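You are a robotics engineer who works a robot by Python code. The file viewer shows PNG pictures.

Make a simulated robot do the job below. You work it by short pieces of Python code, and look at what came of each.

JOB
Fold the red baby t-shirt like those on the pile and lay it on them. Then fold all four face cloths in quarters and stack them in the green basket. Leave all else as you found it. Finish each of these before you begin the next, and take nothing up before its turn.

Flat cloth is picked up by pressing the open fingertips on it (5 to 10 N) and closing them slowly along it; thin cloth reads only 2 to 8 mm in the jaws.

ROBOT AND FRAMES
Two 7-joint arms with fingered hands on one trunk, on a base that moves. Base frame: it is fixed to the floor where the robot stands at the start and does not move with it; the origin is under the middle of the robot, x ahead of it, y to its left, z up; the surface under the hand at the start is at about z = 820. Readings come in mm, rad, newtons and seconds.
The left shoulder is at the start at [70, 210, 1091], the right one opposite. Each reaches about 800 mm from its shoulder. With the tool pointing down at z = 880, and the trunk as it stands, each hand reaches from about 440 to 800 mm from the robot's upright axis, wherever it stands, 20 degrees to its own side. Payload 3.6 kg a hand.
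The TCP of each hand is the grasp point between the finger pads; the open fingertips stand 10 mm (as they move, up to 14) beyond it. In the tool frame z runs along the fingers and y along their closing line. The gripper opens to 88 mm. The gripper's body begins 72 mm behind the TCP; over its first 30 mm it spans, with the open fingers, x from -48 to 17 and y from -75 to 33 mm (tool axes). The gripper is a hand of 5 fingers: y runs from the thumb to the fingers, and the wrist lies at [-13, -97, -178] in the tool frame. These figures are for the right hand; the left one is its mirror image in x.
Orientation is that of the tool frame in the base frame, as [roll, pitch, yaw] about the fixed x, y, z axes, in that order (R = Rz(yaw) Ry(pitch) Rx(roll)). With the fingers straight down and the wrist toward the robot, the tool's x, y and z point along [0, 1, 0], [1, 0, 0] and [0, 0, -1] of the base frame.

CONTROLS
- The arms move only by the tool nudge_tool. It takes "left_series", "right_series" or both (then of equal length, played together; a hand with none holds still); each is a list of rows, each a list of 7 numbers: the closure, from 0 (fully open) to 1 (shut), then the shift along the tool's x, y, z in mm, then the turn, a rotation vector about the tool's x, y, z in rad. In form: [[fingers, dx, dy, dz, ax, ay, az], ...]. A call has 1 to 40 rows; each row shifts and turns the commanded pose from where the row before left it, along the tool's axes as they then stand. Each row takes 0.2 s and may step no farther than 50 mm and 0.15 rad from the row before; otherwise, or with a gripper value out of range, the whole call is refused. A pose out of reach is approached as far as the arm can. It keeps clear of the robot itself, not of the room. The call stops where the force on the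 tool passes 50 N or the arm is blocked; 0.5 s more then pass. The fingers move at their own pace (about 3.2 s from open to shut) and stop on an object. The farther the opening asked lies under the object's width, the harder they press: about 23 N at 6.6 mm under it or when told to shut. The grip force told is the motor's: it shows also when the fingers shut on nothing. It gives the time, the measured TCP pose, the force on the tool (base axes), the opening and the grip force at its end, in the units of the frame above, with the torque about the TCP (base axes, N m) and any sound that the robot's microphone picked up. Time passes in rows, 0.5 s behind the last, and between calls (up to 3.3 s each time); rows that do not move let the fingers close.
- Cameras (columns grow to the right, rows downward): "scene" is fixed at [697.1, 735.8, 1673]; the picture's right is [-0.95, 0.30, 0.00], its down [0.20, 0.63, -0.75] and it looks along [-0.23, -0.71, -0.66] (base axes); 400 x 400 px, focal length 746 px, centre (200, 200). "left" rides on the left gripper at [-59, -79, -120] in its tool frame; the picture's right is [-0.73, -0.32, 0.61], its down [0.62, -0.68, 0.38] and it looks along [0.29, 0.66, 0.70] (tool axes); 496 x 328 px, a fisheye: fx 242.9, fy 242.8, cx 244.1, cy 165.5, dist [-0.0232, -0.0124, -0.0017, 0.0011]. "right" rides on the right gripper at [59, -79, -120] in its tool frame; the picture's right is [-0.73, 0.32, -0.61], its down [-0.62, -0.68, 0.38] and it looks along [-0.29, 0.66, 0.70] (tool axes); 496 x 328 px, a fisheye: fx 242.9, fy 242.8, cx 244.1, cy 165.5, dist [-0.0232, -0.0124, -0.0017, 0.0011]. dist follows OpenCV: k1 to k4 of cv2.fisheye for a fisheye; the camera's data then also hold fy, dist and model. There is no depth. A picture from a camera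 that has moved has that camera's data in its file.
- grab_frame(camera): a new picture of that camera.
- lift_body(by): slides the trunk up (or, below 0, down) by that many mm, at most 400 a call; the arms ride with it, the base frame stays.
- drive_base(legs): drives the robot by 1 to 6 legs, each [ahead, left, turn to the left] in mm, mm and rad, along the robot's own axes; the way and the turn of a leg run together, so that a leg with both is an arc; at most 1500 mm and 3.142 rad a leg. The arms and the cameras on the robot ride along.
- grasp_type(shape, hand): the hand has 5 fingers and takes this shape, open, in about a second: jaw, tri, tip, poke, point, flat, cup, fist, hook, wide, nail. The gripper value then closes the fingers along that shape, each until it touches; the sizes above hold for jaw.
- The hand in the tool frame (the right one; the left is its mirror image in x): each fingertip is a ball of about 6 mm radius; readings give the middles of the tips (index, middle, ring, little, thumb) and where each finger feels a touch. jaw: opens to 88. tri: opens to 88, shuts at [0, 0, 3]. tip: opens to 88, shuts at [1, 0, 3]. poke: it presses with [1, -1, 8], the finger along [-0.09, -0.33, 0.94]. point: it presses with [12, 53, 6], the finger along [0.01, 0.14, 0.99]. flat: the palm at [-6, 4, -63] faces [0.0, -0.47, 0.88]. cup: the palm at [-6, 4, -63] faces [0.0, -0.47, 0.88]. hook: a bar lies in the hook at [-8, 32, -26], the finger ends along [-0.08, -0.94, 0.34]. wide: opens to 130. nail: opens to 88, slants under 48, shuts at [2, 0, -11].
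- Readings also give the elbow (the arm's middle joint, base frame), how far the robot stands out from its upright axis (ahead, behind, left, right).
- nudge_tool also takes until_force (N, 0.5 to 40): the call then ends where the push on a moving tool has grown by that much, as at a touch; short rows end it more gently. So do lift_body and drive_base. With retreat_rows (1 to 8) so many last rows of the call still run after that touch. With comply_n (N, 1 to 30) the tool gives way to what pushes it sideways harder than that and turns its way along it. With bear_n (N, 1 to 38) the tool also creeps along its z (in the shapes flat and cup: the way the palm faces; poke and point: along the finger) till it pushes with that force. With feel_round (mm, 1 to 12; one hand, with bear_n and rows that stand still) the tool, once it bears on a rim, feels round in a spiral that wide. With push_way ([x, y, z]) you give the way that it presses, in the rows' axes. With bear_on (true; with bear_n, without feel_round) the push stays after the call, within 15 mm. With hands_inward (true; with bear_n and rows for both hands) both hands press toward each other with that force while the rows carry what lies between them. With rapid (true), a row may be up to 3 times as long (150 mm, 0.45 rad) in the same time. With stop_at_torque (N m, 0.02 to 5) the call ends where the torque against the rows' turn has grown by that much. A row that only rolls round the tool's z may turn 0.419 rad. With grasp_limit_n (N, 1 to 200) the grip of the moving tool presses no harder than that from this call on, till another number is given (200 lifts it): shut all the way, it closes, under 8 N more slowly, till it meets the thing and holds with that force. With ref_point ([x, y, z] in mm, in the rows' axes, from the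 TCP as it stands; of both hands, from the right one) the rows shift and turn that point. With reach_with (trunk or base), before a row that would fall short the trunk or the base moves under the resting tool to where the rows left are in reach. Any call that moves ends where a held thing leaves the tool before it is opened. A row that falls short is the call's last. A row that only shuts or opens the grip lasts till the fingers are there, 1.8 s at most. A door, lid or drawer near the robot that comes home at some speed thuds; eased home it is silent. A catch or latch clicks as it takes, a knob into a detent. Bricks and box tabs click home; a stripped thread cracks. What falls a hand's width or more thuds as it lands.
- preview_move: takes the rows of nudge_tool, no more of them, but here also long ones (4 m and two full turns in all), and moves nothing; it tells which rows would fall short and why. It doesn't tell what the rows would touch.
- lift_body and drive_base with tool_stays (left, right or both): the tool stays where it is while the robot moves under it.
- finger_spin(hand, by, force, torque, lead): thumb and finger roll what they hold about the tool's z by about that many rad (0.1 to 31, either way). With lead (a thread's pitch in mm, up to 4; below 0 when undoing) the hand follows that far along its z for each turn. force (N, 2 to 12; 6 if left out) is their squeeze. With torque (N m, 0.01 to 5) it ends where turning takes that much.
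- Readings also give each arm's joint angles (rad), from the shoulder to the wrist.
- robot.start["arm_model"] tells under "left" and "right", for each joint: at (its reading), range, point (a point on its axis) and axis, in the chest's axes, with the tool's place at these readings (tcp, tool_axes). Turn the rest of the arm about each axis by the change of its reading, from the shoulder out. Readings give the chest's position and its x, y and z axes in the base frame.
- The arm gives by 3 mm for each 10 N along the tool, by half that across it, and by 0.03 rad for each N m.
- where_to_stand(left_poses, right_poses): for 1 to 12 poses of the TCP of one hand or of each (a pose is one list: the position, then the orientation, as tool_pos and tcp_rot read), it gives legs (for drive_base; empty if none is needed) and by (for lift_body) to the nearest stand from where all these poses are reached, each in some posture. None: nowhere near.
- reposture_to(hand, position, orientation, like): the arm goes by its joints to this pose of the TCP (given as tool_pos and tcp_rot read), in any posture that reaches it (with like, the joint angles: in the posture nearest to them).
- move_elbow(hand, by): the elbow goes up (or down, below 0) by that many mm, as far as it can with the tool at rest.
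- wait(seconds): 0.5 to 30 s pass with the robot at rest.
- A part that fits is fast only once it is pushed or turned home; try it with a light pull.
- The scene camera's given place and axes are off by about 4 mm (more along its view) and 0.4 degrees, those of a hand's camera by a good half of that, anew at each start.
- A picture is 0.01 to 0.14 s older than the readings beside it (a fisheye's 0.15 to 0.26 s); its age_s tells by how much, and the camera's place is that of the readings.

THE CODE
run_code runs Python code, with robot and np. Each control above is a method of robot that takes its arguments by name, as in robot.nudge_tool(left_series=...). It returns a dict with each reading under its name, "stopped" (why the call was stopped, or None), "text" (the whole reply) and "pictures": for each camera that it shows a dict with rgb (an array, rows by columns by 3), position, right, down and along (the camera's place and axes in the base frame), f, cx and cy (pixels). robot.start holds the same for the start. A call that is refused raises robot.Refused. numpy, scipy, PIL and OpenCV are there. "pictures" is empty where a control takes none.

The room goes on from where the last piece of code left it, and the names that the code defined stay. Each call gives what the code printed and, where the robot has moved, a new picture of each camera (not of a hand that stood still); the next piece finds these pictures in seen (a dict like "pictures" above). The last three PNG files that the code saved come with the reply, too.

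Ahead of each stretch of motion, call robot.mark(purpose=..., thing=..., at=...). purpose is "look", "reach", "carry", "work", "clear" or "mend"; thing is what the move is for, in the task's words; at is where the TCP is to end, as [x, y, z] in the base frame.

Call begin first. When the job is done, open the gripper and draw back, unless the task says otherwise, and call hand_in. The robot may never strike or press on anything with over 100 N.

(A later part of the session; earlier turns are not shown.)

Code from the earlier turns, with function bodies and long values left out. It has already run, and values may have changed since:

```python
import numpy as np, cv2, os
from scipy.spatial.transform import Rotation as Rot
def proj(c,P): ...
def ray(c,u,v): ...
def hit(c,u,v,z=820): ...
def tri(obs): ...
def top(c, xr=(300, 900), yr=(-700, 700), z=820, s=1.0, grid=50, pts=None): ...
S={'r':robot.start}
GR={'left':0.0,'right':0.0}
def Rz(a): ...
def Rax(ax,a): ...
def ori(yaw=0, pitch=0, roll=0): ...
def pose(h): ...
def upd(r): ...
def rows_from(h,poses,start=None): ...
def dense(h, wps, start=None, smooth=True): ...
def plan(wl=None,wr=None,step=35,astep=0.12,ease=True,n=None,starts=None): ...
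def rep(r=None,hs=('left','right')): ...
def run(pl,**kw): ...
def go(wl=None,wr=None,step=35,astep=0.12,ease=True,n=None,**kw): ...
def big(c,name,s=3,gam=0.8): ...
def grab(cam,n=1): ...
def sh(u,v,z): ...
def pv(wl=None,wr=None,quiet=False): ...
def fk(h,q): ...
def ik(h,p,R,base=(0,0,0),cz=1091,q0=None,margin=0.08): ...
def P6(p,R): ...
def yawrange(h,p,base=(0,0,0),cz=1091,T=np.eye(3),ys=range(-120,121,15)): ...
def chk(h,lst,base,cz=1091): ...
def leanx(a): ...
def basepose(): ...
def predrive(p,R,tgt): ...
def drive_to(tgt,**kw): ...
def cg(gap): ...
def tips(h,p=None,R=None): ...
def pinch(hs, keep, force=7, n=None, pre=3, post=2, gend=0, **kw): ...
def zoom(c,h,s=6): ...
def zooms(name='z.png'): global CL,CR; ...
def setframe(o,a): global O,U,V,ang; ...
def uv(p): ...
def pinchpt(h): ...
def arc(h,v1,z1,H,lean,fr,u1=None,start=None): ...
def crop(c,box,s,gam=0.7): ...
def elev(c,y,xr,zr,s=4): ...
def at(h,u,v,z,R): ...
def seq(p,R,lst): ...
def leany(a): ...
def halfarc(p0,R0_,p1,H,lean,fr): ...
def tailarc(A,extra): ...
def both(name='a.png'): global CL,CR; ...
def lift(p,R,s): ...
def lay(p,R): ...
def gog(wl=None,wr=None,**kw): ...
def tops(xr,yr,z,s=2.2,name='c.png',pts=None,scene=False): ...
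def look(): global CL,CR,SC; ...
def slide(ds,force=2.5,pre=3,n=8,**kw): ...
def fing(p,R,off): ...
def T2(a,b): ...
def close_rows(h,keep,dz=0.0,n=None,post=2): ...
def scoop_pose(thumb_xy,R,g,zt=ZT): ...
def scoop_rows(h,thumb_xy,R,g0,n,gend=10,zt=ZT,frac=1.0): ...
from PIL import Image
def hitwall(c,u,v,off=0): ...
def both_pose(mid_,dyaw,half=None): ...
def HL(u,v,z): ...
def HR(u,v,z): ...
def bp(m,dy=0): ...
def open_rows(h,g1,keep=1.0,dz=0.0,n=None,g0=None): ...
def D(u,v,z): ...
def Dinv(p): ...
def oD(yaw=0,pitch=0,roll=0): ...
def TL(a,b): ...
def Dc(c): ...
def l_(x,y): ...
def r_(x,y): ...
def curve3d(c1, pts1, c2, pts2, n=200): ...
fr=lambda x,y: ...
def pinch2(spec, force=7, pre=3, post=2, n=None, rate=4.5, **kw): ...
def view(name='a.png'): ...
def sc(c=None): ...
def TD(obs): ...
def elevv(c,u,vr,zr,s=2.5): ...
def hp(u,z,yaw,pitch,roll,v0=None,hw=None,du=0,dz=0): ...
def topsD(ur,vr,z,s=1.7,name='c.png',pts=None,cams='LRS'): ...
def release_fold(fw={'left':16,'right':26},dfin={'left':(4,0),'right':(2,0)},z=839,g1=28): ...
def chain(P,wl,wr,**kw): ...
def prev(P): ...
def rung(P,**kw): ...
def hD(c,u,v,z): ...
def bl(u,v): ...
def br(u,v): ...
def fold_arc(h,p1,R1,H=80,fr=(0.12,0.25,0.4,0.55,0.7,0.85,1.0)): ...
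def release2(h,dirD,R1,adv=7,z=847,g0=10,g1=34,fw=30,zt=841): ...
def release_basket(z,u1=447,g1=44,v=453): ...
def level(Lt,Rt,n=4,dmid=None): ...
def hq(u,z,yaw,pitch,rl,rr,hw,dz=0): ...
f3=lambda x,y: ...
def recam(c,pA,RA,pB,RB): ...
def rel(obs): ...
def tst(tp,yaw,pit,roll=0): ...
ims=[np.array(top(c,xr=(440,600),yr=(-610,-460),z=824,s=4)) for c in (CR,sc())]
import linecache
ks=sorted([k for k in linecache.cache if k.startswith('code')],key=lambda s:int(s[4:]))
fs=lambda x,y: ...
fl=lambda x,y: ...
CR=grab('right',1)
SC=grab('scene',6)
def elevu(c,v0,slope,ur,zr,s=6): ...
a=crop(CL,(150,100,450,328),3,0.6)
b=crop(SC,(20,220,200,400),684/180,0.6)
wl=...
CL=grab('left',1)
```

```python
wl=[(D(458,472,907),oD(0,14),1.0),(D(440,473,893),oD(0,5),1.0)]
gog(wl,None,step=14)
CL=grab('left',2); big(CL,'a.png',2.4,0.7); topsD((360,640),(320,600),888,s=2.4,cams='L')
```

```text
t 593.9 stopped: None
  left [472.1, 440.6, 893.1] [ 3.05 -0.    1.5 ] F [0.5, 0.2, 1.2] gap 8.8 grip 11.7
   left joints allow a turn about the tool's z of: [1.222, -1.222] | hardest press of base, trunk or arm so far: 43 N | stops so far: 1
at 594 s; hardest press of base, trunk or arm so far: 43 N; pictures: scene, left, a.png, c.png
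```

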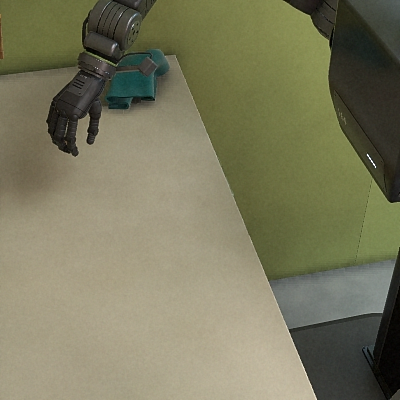

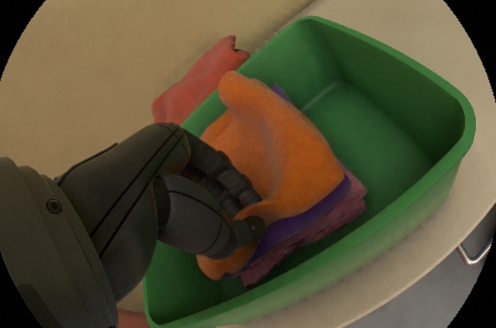

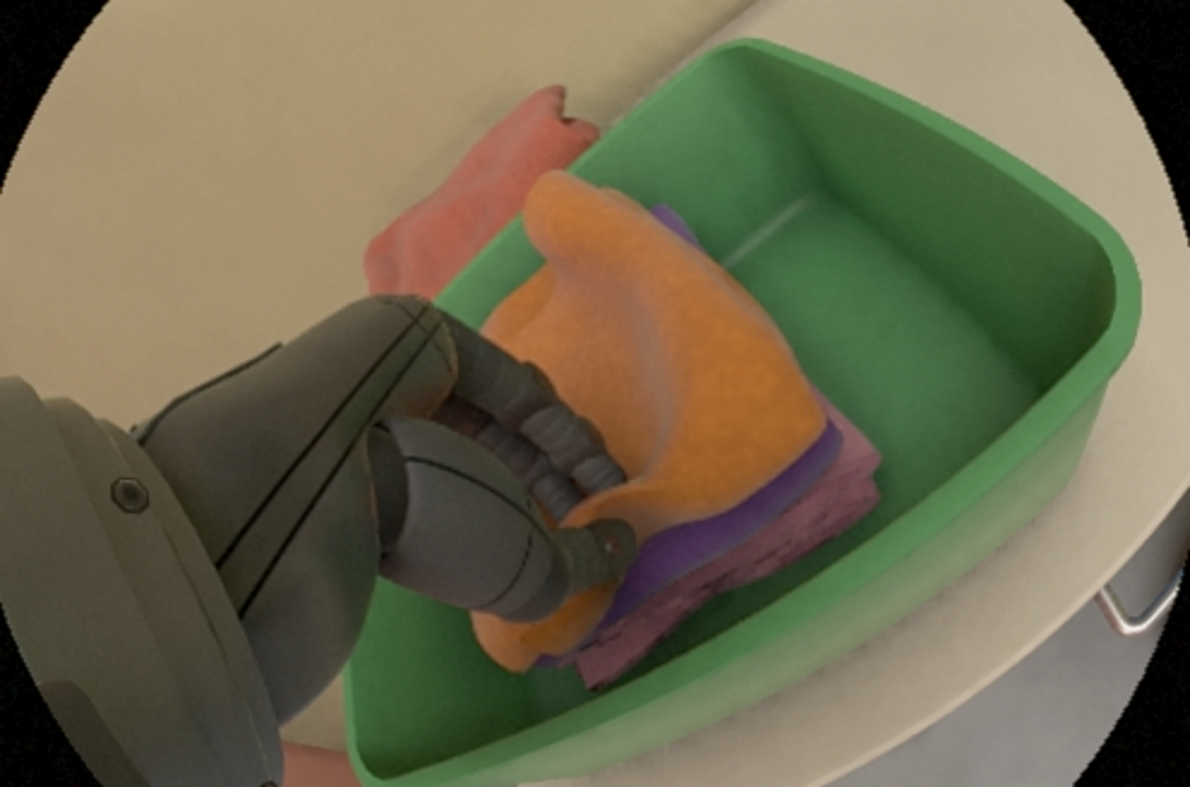

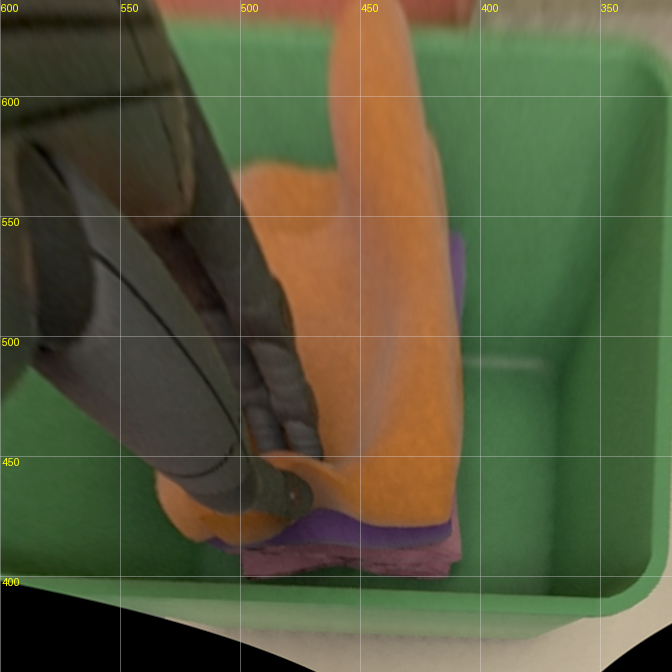

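```python
robot.mark(purpose='clear',thing='orange face cloth in the green basket',at=[float(x) for x in D(465,470,1000)])
R1=oD(0,0); q=D(437,473,890)
o=[(q,oD(0,3),1.0)]
for i in range(1,7): o.append((q+D(0.3*i,0,0),oD(0,3-0.5*i),cg(10+5*i)))
q=o[-1][0]
for du,dz in [(-1,2),(-2,11),(-3,27),(-1,50),(8,78),(20,100),(26,110)]: o.append((q+D(du,0,dz),R1,cg(40)))
rung({'left':o})
CL=grab('left',2); big(CL,'a.png',2.4,0.7); topsD((360,620),(320,600),885,s=2.6,cams='L')
```

```text
t 597.7 stopped: None
  left [496.3, 439.8, 999.6] [-3.14  0.    1.5 ] F [-0.8, -0.1, 0.4] gap 40.1 grip 0.1
   left joints allow a turn about the tool's z of: [0.698, -0.873] | hardest press of base, trunk or arm so far: 43 N | stops so far: 1
at 598 s; hardest press of base, trunk or arm so far: 43 N; pictures: scene, left, a.png, c.png
```

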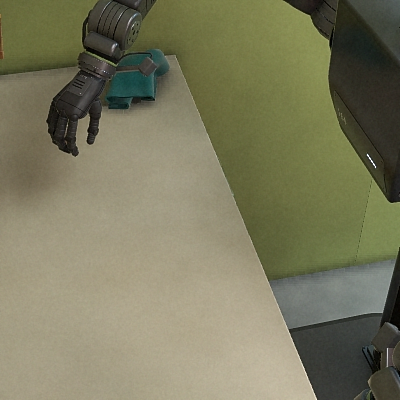

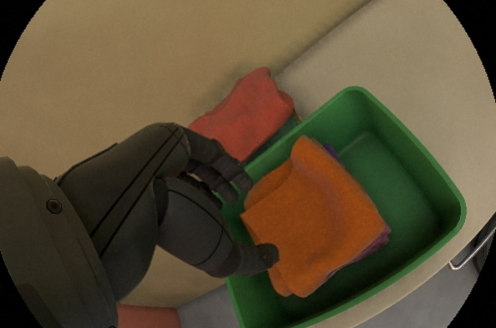

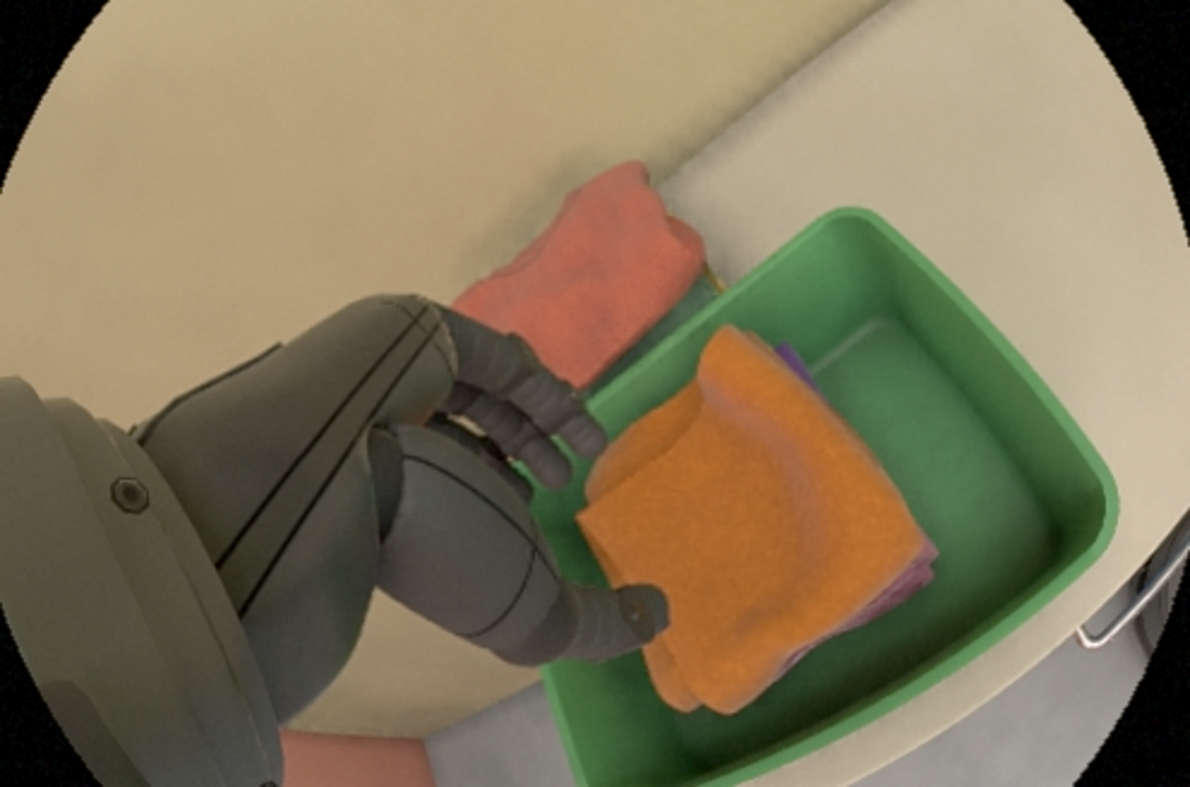

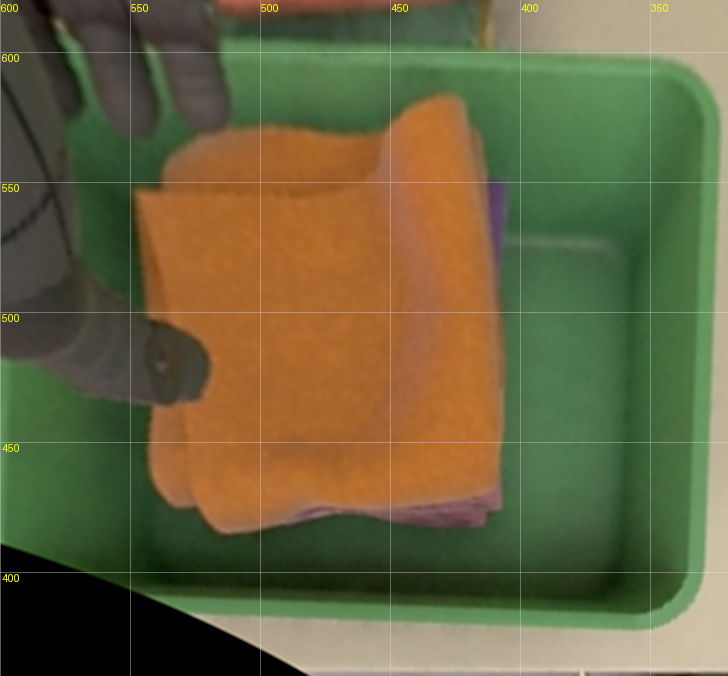

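```python
crop(CL,(225,130,345,250),8,0.6).save('b.png')
SC=grab('scene',10)
crop(SC,(98,80,168,120),22,0.55).save('a.png')
s_=sc()
for n_,px in [('T1',(108.3,108.5)),('low loop',(129,107.5)),('top loop',(105.3,98)),('T2?',(141,100.5)),('right loop',(154.5,99)),('top mid',(130,96.3))]:
    print(n_,hit(s_,*px,822).round(),hit(s_,*px,840).round())
```

```text
T1 [ 494. -496.  822.] [ 498. -470.  840.]
low loop [ 454. -487.  822.] [ 459. -461.  840.]
top loop [ 492. -534.  822.] [ 496. -507.  840.]
T2? [ 425. -503.  822.] [ 431. -477.  840.]
right loop [ 398. -500.  822.] [ 404. -474.  840.]
top mid [ 443. -525.  822.] [ 448. -498.  840.]
at 598 s; hardest press of base, trunk or arm so far: 43 N; pictures: b.png, a.png
```

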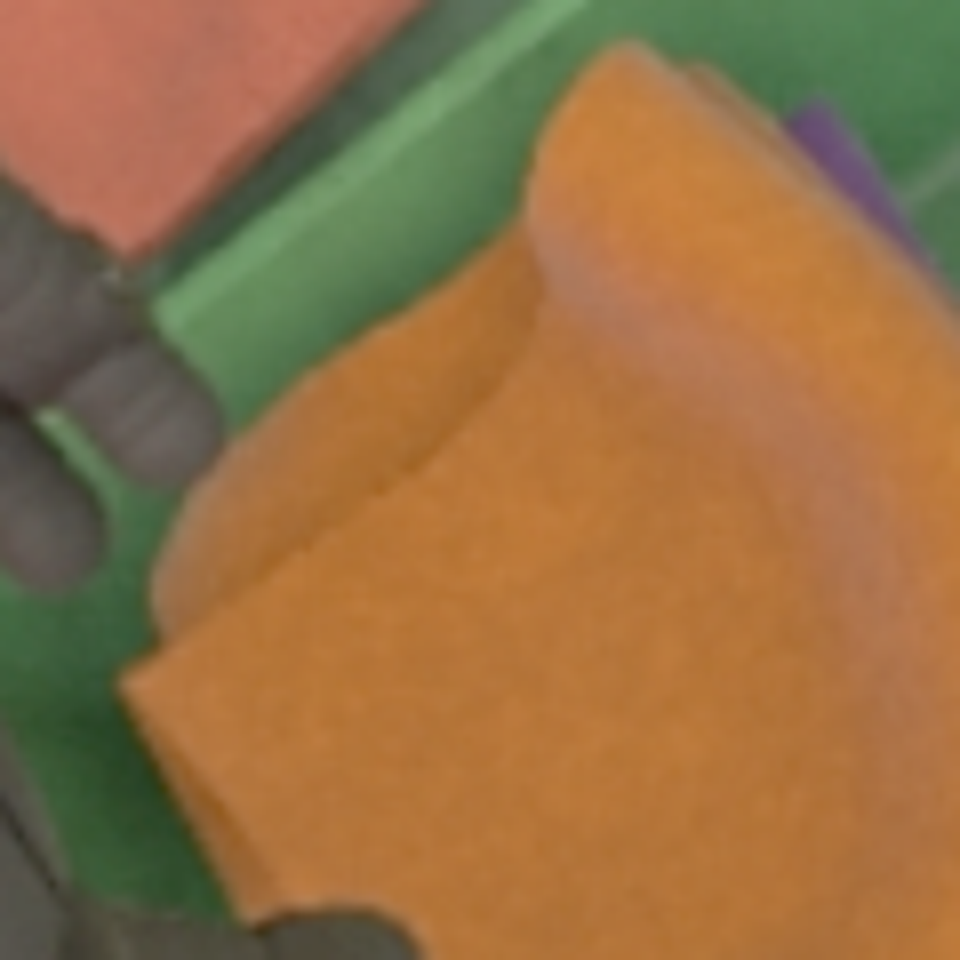

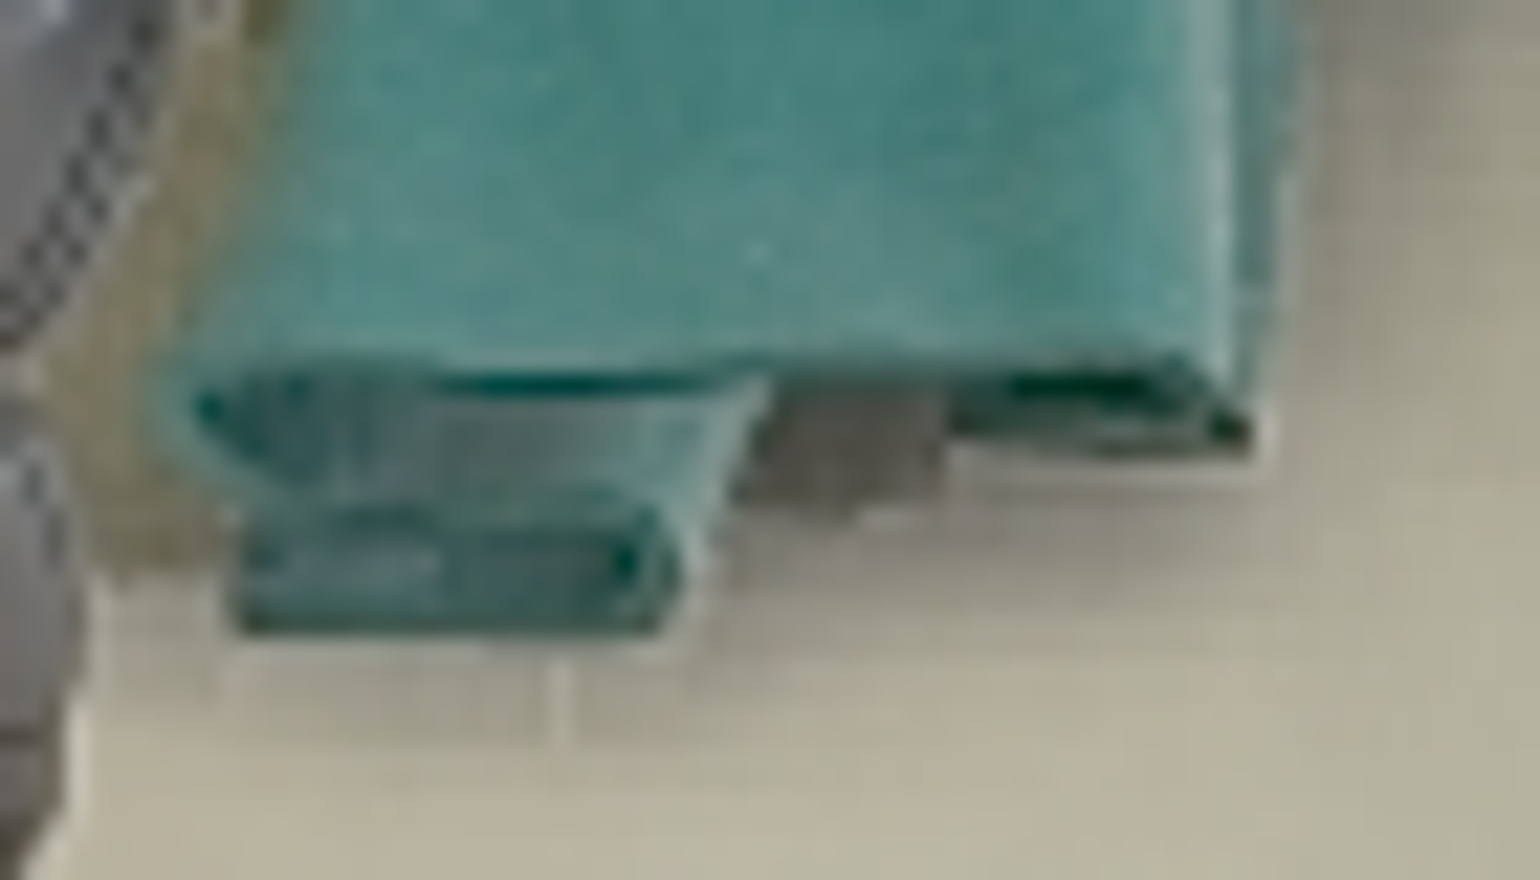

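```python
q0=np.array([2.0,1.0,-2.4,1.85,0.89,-1.3,2.2])
for B in [(56,-67,-3.7),(20,0,-3.7),(0,30,-3.7),(20,60,-3.7),(0,30,-15),(0,0,-15),(30,100,-3.7)]:
  for cz in (1093,1170):
    out=[]
    for yaw,pit in [(-80,8),(-80,14),(-95,14)]:
        R=ori(yaw,pit); q=np.array([436,-520,836.])
        qq,e,a,pts=ik('right',q,R,np.array(B,float),cz,q0=q0,margin=0.02)
        out.append('%d/%d: %.0f %.2f'%(yaw,pit,e,a))
    print(B,cz,out)
print(robot.where_to_stand(right_poses=[[436.,-520.,836.]+[float(x) for x in Rot.from_matrix(ori(-90,14)).as_euler('xyz')]])['text'][:400])
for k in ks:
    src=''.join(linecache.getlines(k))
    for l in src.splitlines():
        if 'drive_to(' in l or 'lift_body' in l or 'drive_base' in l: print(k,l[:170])
```

```text
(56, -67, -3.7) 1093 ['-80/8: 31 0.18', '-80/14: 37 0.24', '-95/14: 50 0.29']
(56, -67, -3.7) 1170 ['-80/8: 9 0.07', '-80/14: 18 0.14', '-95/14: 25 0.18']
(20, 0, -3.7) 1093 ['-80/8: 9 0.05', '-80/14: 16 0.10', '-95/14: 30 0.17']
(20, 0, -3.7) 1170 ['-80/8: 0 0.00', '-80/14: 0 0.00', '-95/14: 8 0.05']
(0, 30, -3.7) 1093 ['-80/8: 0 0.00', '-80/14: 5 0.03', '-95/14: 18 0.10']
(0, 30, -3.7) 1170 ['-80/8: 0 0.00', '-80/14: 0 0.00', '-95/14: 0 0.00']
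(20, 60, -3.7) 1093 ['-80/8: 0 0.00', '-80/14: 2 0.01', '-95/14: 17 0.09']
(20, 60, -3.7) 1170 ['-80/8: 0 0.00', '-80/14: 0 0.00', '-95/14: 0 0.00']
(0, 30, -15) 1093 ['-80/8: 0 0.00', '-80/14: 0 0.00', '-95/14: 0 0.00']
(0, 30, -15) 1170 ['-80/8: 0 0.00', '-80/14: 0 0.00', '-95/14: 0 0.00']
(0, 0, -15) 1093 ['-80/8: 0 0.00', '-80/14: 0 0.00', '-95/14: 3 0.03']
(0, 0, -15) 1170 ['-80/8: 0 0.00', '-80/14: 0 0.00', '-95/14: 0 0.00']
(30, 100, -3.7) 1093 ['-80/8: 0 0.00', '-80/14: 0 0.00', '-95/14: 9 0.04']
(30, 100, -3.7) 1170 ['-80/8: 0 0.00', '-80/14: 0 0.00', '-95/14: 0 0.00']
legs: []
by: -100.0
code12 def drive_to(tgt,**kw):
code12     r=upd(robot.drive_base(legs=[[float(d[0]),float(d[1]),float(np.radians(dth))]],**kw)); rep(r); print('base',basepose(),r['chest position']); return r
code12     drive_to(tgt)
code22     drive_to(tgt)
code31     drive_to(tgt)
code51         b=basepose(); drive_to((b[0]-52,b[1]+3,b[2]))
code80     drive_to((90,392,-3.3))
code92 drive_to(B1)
at 598 s; hardest press of base, trunk or arm so far: 43 N; pictures: scene
```

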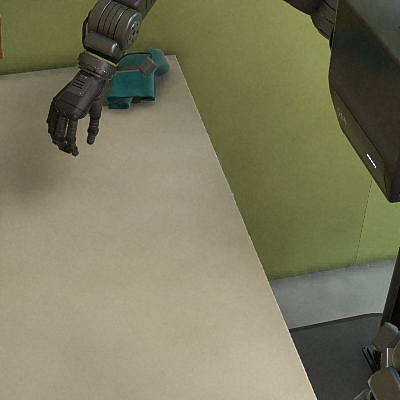

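```python
qn=np.array([1.8,1.0,-1.8,1.8,1.0,-0.8,1.3])
tests=[('right',np.array([436,-520,836.]),ori(-92,15)),('right',D(672,-103,1092),oD(12,27,16)),('right',D(520,-103,942),oD(24,5,16)),('right',D(668,-97,840),oD(5,-8,13)),
('left',D(672,123,1092),oD(-12,27,-20)),('left',D(520,123,942),oD(-24,5,-16)),('left',D(650,136,840),oD(-2,-8,-12)),('left',D(612,130,834),oD(-87,13)),('left',D(628,-100,853),oD(-86,-20)),('left',D(622,16,837),oD(-83,14)),
('left',D(608,471,1040),oD(5,30)),('left',D(503,471,955),oD(2,28)),('left',D(474,471,935),oD(0,22)),('left',D(440,473,912),oD(0,4))]
for B in [(56,-67,-3.7),(0,25,-14),(10,45,-11),(20,70,-9)]:
    out=[]
    for h,p,R in tests:
        best=min((ik(h,p,R,np.array(B,float),1093,q0=q_,margin=0.02)[1:3] for q_ in (qn,q0)),key=lambda x:x[0]+200*x[1])
        out.append('%.0f/%.2f'%best)
    print(B,out)
```

```text
(56, -67, -3.7) ['49/0.29', '0/0.00', '0/0.00', '0/0.00', '0/0.00', '0/0.00', '0/0.00', '0/0.00', '0/0.00', '0/0.00', '0/0.00', '0/0.00', '0/0.00', '0/0.00']
(0, 25, -14) ['1/0.01', '0/0.00', '0/0.00', '0/0.00', '0/0.00', '0/0.00', '0/0.00', '0/0.00', '7/0.03', '0/0.00', '0/0.00', '0/0.00', '0/0.00', '0/0.00']
(10, 45, -11) ['4/0.03', '0/0.00', '0/0.00', '0/0.00', '0/0.00', '0/0.00', '0/0.00', '0/0.00', '14/0.07', '0/0.00', '0/0.00', '0/0.00', '0/0.00', '0/0.00']
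(20, 70, -9) ['4/0.02', '0/0.00', '0/0.00', '0/0.00', '0/0.00', '0/0.00', '0/0.00', '0/0.00', '21/0.10', '0/0.00', '0/0.00', '0/0.00', '0/0.00', '0/0.00']
at 598 s; hardest press of base, trunk or arm so far: 43 N; pictures: none, as the robot has not moved
```

```python
robot.mark(purpose='reach',thing='top hem of the teal face cloth',at=[438.,-520.,836.])
drive_to((0,18,-15))
V0=35
RLw=ori(-15,8,-55)
wl=[(D(520,380,1005),oD(-5,6,-15),cg(38)),(D(560,280,1000),oD(-10,8,-40),cg(34)),(D(575,215,990),RLw,cg(34))]
wr=[(np.array([462,-350,920.]),ori(-15,6),cg(32)),(np.array([448,-420,905.]),ori(-55,10),cg(32)),(np.array([440,-470,885.]),ori(-88,13),cg(32))]
gog(wl,wr,step=36,astep=0.13)
print(S['r']['right_elbow'],S['r']['stands out'])
CR=grab('right',5); SC=grab('scene',2); crop(CR,(100,60,400,328),4,0.55).save('a.png')
ims=[np.array(top(c,xr=(350,530),yr=(-620,-460),z=z_,s=4)) for c,z_ in ((CR,822),(CR,840))]
Image.fromarray((255*(np.hstack(ims)/255.)**0.6).astype(np.uint8)).save('c.png')
```

```text
t 599.5 stopped: None
  left [531.9, 428.2, 999.5] [-3.14  0.    1.3 ] F [-0.4, -0.2, 0.8] gap 40.1 grip 0.0
  right [477.4, -280.4, 924.7] [3.04 0.   2.  ] F [-0.1, -0.4, -0.4] gap 27.5 grip 0.1
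   hardest press of base, trunk or arm so far: 43 N | stops so far: 1
base [  2.          14.8        -15.24067735] [3.5, 18.8, 1089.3]
NOT MOVED: right hand would fall short: row 3 (row 3: joint 3, 6 at its end (1 is at the shoulder); short by 4.0 mm and 0.052 rad; another posture of the arm reaches the last pose; with reach_with the robot looks for a place from which the rows are in reach)
Traceback (most recent call last):
  File "code247", line 7, in <module>
    gog(wl,wr,step=36,astep=0.13)
    ~~~^^^^^^^^^^^^^^^^^^^^^^^^^^
  File "code52", line 5, in gog
    print('NOT MOVED:',t); raise RuntimeError('out of reach')
                           ^^^^^^^^^^^^^^^^^^^^^^^^^^^^^^^^^^
RuntimeError: out of reach
at 600 s; hardest press of base, trunk or arm so far: 43 N; pictures: scene, right, left
```

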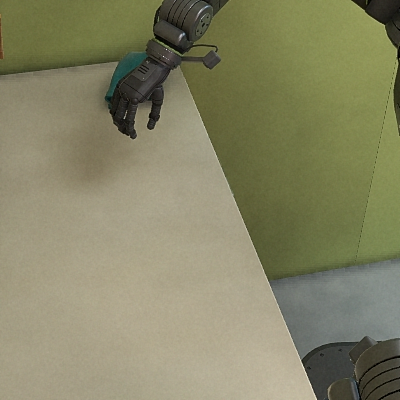

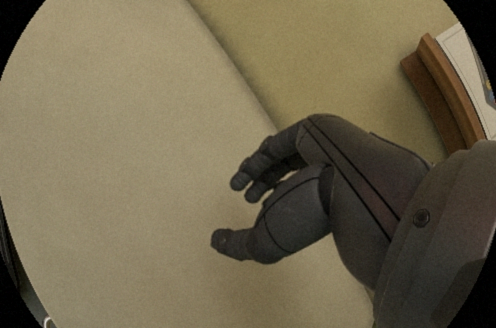

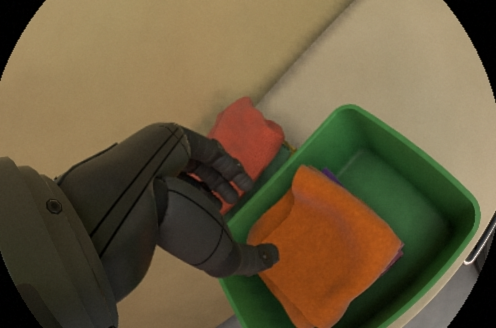

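```python
pr,Rr=pose('right'); CR=grab('right',1)
for tp,R2 in [((458,-505,884),ori(-62,8)),((452,-500,884),ori(-70,8))]:
    c=recam(CR,pr,Rr,np.array(tp,float),R2); print(tp,[proj(c,np.array(q,float)).round(0) for q in [(440,-509,840),(398,-508,822),(425,-510,822),(456,-495,822)]])
wr=[(np.array([470,-360,920.]),ori(-8,6),cg(32)),(np.array([463,-440,905.]),ori(-38,8),cg(32)),(np.array([458,-505,884.]),ori(-64,8),cg(32))]
gog(wl,wr,step=36,astep=0.13)
print(S['r']['right_elbow'],S['r']['stands out'])
CR=grab('right',5); SC=grab('scene',2); crop(CR,(130,130,380,328),5,0.55).save('a.png')
ims=[np.array(top(c,xr=(350,530),yr=(-620,-460),z=z_,s=4)) for c,z_ in ((CR,822),(CR,840))]
Image.fromarray((255*(np.hstack(ims)/255.)**0.6).astype(np.uint8)).save('c.png')
```

```text
(458, -505, 884) [array([217., 248.]), array([231., 292.]), array([215., 266.]), array([182., 244.])]
(452, -500, 884) [array([217., 236.]), array([234., 277.]), array([216., 254.]), array([183., 236.])]
t 602.7 stopped: None
  left [587.9, 175.0, 990.1] [2.9  0.94 1.11] F [1.9, 0.0, 1.5] gap 34.7 grip 0.0
  right [457.2, -504.4, 884.6] [3.   0.   0.45] F [-0.5, 0.5, 0.1] gap 29.4 grip 0.0
   left joints allow a turn about the tool's z of: [1.222, -1.92] | right joints allow a turn about the tool's z of: [0.698, -2.443] | hardest press of base, trunk or arm so far: 43 N | stops so far: 1
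[126.0, -485.0, 1139.0] [610.0, 270.0, 570.0, 530.0]
at 603 s; hardest press of base, trunk or arm so far: 43 N; pictures: scene, right, left, a.png, c.png
```

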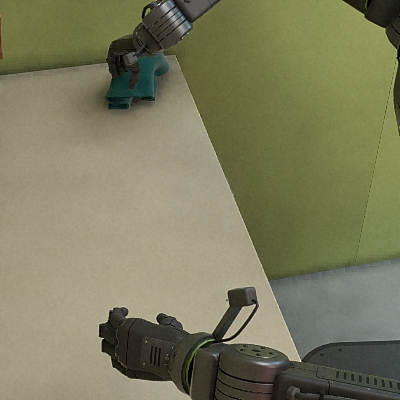

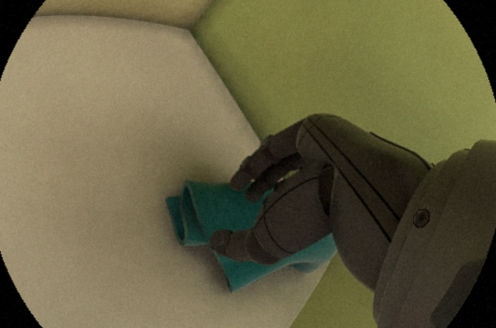

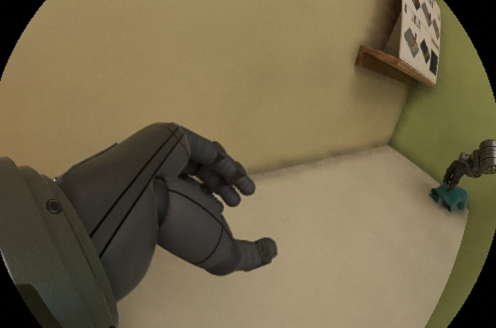

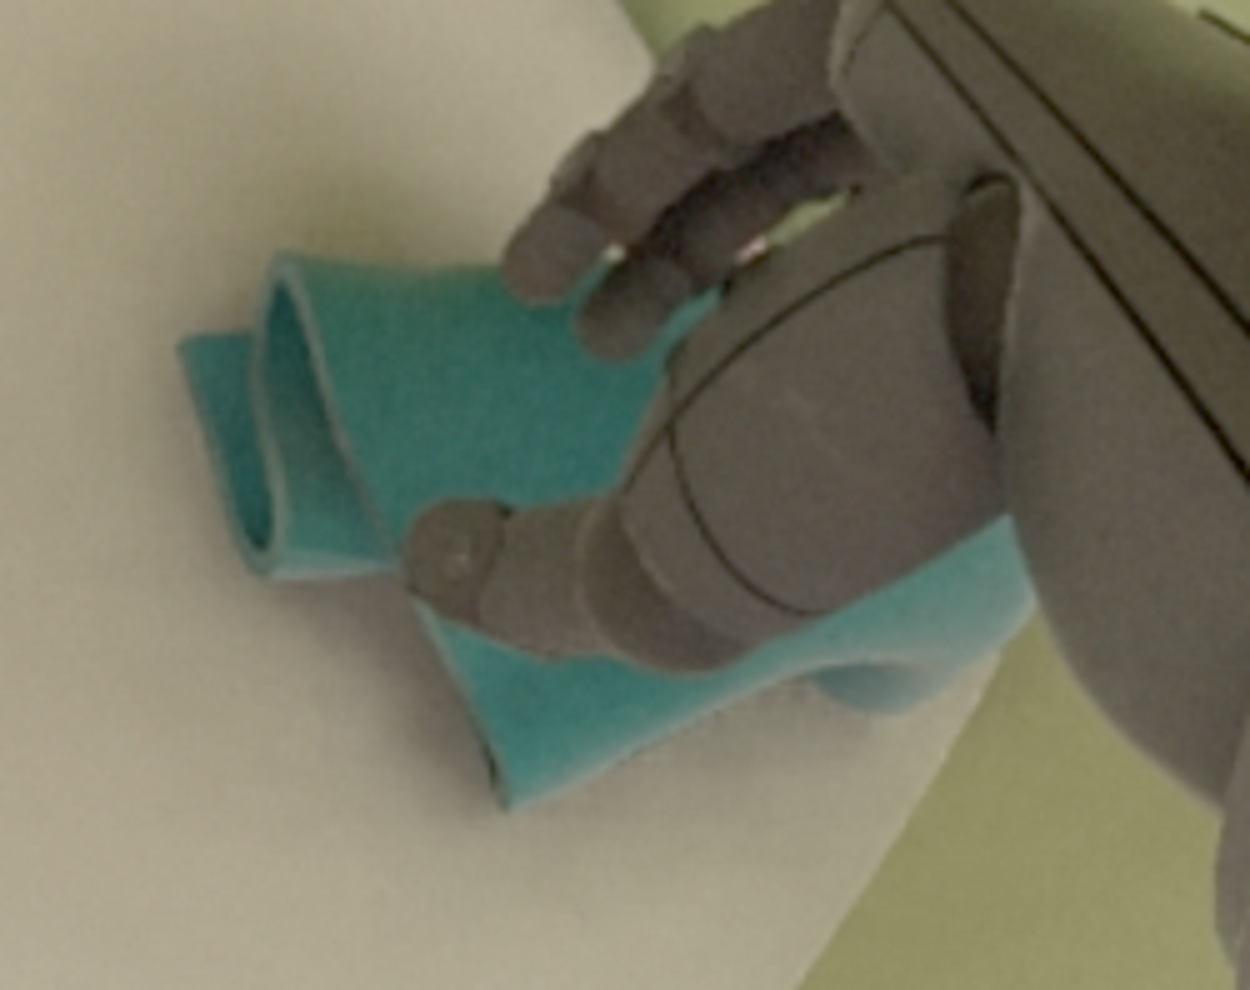

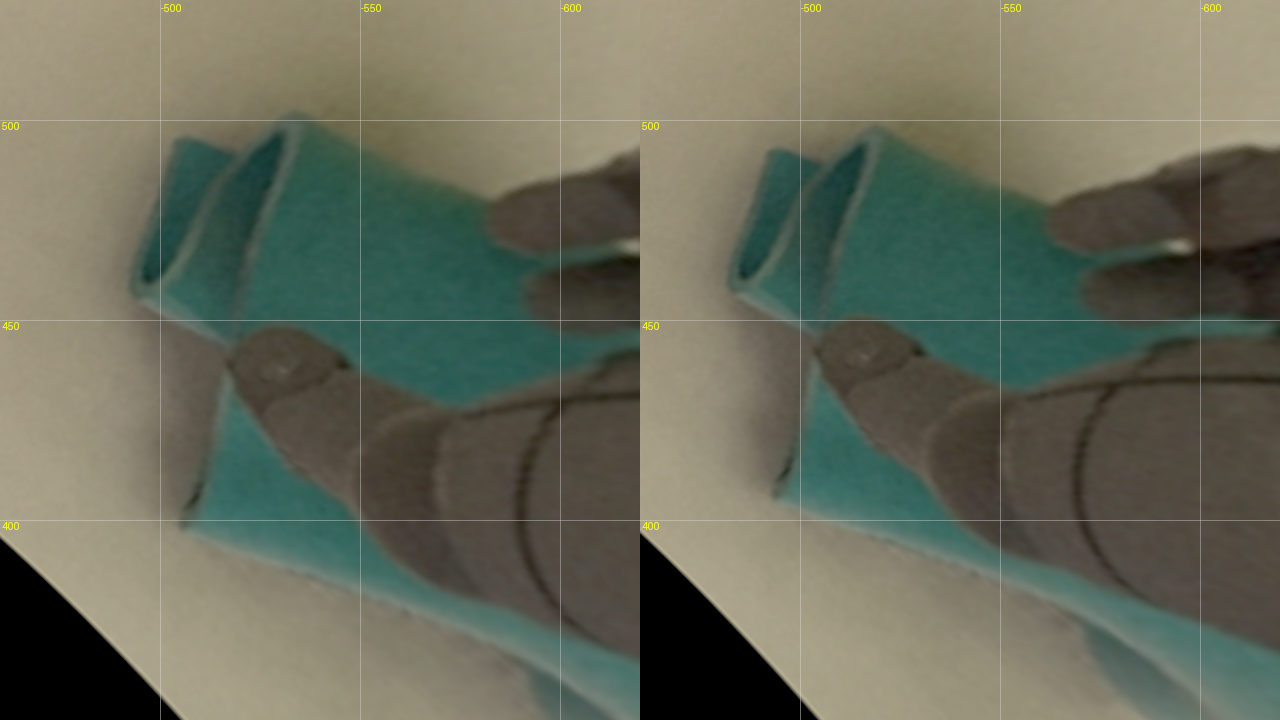

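```python
for yaw,pit in [(-92,15),(-88,15),(-85,15),(-82,14),(-78,14)]:
    RA=ori(yaw,pit); pg=scoop_pose(np.array([434.+(-90-yaw)*0.25,-490.]),RA,34,zt=828.0)
    w=[(pg+[6,3,30],ori(yaw+12,pit-3),cg(34)),(pg+[0,0,12],ori(yaw+2,pit-1),cg(34)),(pg,RA,cg(34))]
    t=pv(None,w+[(pg+RA[:,1]*10,RA,1.0),(pg+[5,5,40],ori(yaw+12,pit-4),1.0)],quiet=True); print(yaw,pit,pg.round(1),t[:60])
    if t.startswith('every'): break
gog(None,w,step=14,astep=0.1)
CR=grab('right',4); crop(CR,(130,130,380,328),5,0.55).save('a.png'); print(tips('right').round())
```

```text
-92 15 [ 433.7 -511.7  835.9] every row is in reach
t 604.6 stopped: None
  right [434.1, -511.9, 836.7] [ 2.88 -0.   -0.03] F [-1.0, 1.1, 3.1] gap 32.6 grip 0.1
   right_touch: [-, -, -, -, [4.1, -26.7, 10.4]] | right joints allow a turn about the tool's z of: [0.0, -1.571] | hardest press of base, trunk or arm so far: 43 N | stops so far: 1
[[ 438. -535.  840.]
 [ 424. -535.  839.]
 [ 410. -533.  841.]
 [ 397. -532.  852.]
 [ 435. -490.  828.]]
at 605 s; hardest press of base, trunk or arm so far: 43 N; pictures: scene, right, a.png
```

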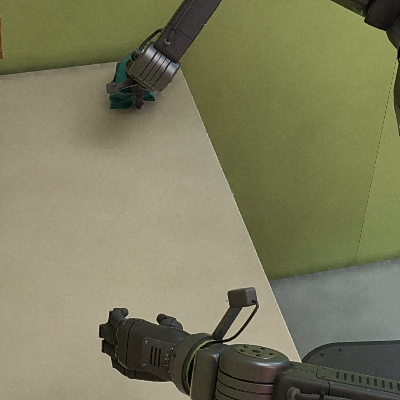

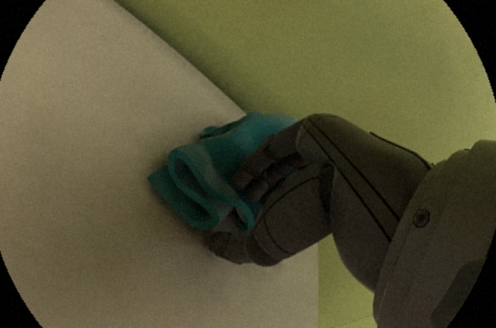

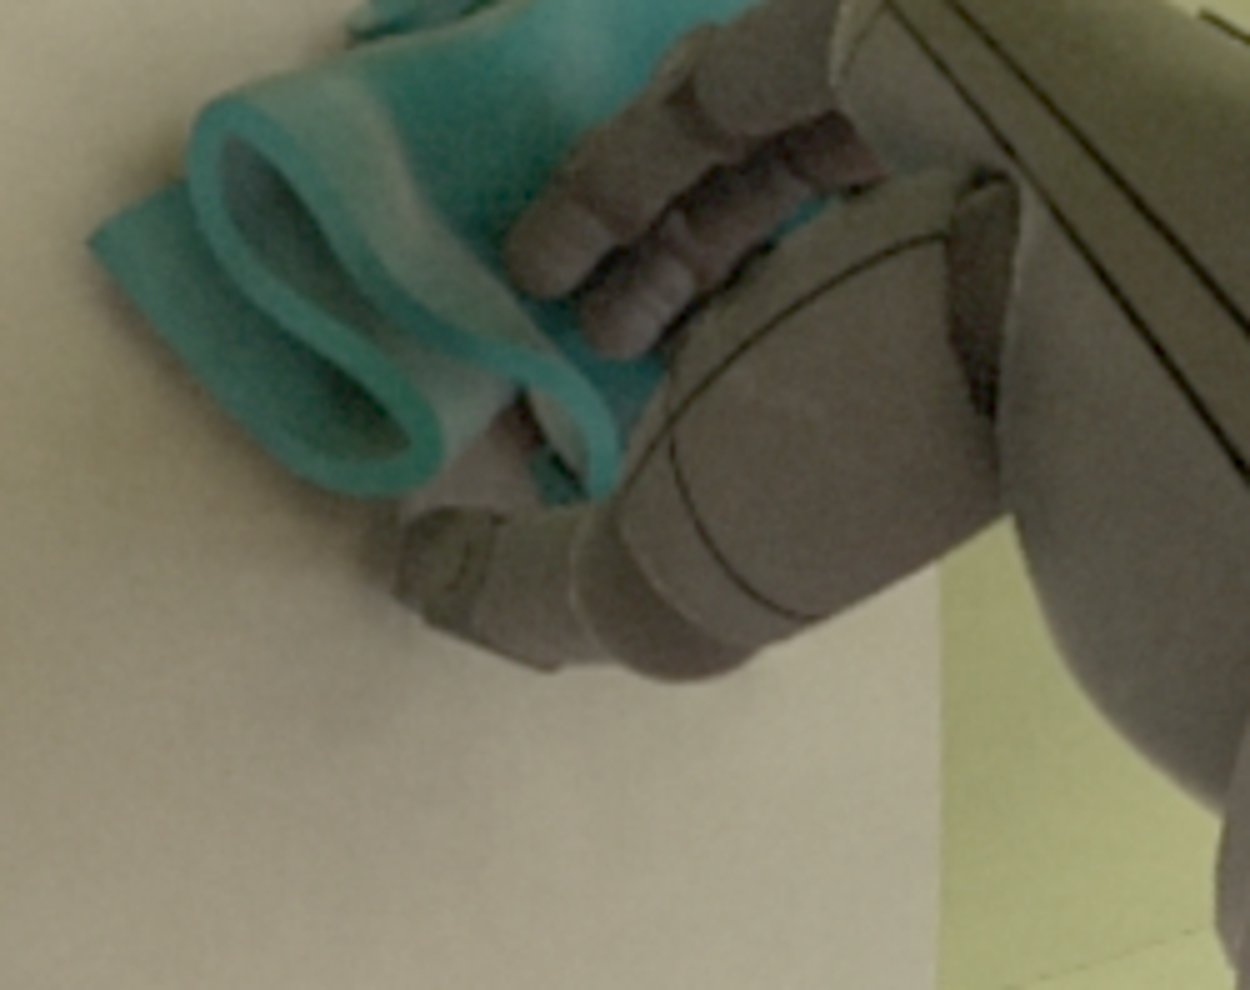

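```python
rows=[[float(cg(33*(1-i/7))) if i<7 else 1.0,0,10/7,0,0,0,0] for i in range(1,8)]+[[1.0,0,0,0,0,0,0]]*2
r=upd(robot.nudge_tool(right_series=rows,grasp_limit_n=12)); GR['right']=1.0; rep(r,('right',)); print(r['right_fingertips'])
CR=grab('right',4); crop(CR,(130,130,380,328),5,0.55).save('a.png')
```

```text
t 607.7 stopped: None
  right [433.9, -521.2, 838.5] [ 2.88 -0.   -0.03] F [-1.0, 1.0, 1.7] gap 4.8 grip 11.9
   left_mean force: [1.84, 0.03, 1.23] | right_mean force: [-1.21, 1.25, 1.59] | right joints allow a turn about the tool's z of: [0.0, -1.571] | hardest press of base, trunk or arm so far: 43 N | stops so far: 1
[[4.0, 8.8, 3.3], [-9.3, 8.2, 1.5], [-23.3, 3.9, 0.0], [-36.3, 5.6, -9.6], [-0.4, -3.7, 0.6]]
at 608 s; hardest press of base, trunk or arm so far: 43 N; pictures: scene, right, a.png
```

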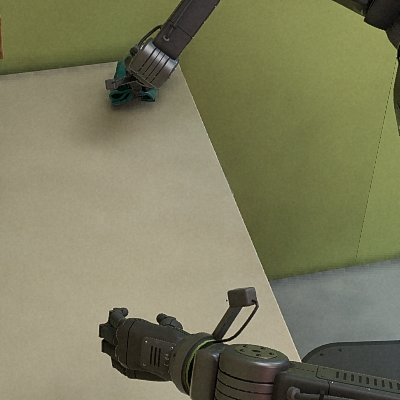

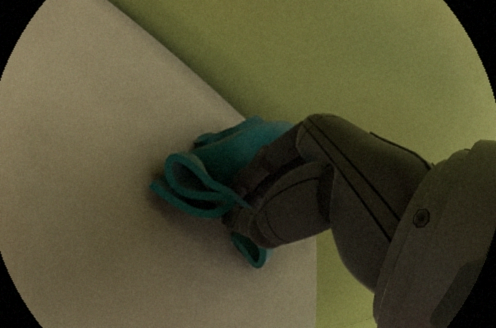

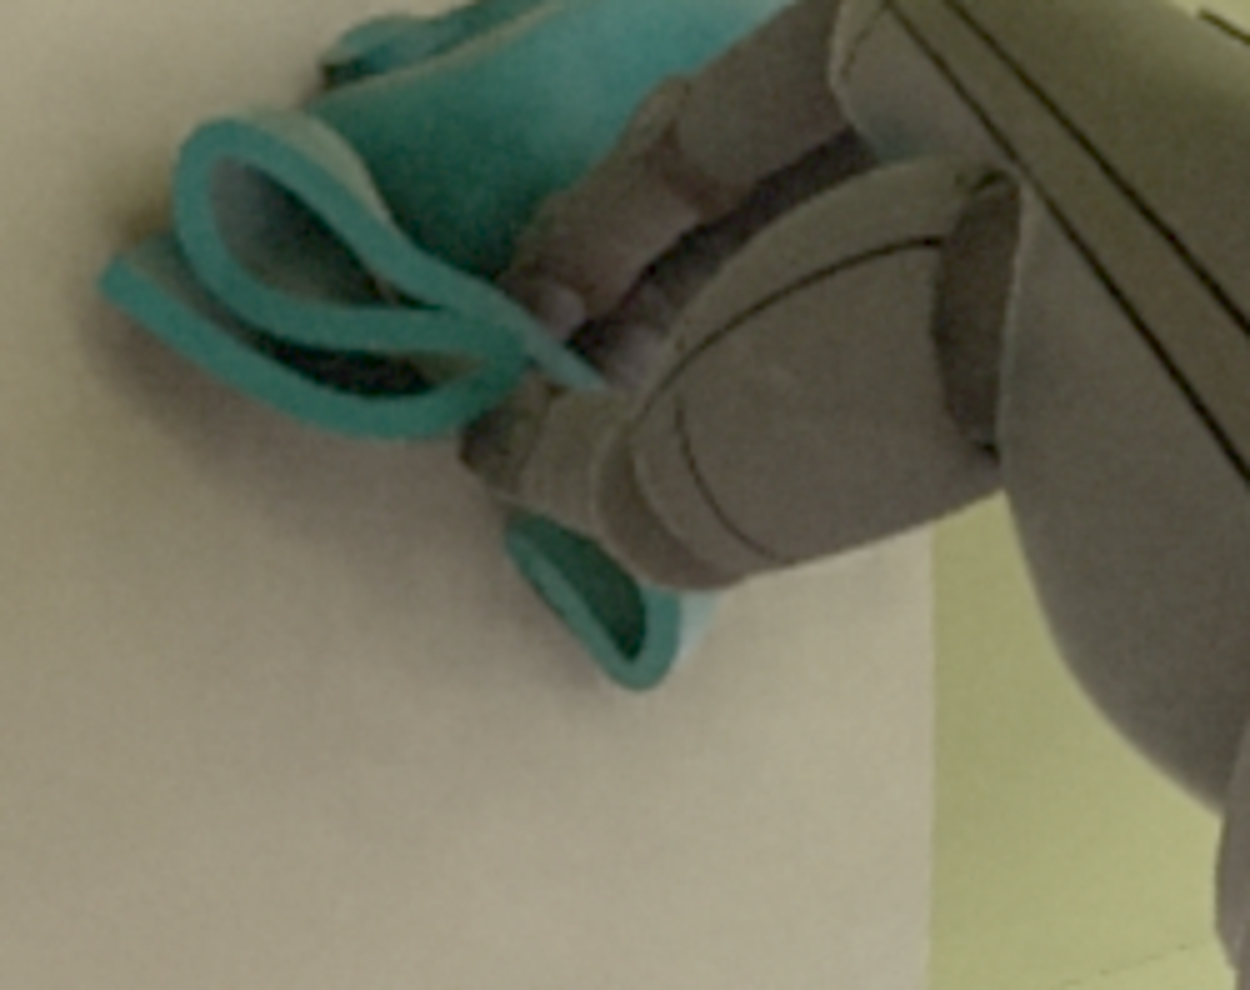

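```python
p,R=pose('right')
wr=[(p+[3,4,24],ori(-84,12),None),(np.array([447,-500,915.]),ori(-64,10),None),(np.array([475,-430,995.]),ori(-40,12),None),(np.array([520,-310,1085.]),ori(-16,20),None),(np.array([575,-180,1145.]),ori(-2,27),None),(D(630,-50,1160),oD(8,30),None)]
robot.mark(purpose='carry',thing='teal face cloth, hung by its hem',at=[float(v) for v in wr[-1][0]])
gog(None,wr,step=33)
r=upd(robot.wait(seconds=1.0))
CL=grab('left',1); SC=grab('scene',1); CR=grab('right',1)
a=crop(CL,(220,0,440,240),880/240,0.6); b=crop(SC,(0,20,220,300),880/280,0.6)
Image.fromarray(np.hstack([np.array(a)[:879],np.array(b)[:879]])).save('a.png'); print(a.size); big(CR,'b.png',2.4,0.6)
```

```text
t 612.7 stopped: None
  right [626.9, -94.2, 1159.1] [2.62 0.   1.64] F [-0.9, -0.4, -1.1] gap 4.1 grip 12.0
   right joints allow a turn about the tool's z of: [1.396, -1.571] | hardest press of base, trunk or arm so far: 43 N | stops so far: 1
(806, 880)
at 614 s; hardest press of base, trunk or arm so far: 43 N; pictures: scene, right, a.png, b.png
```

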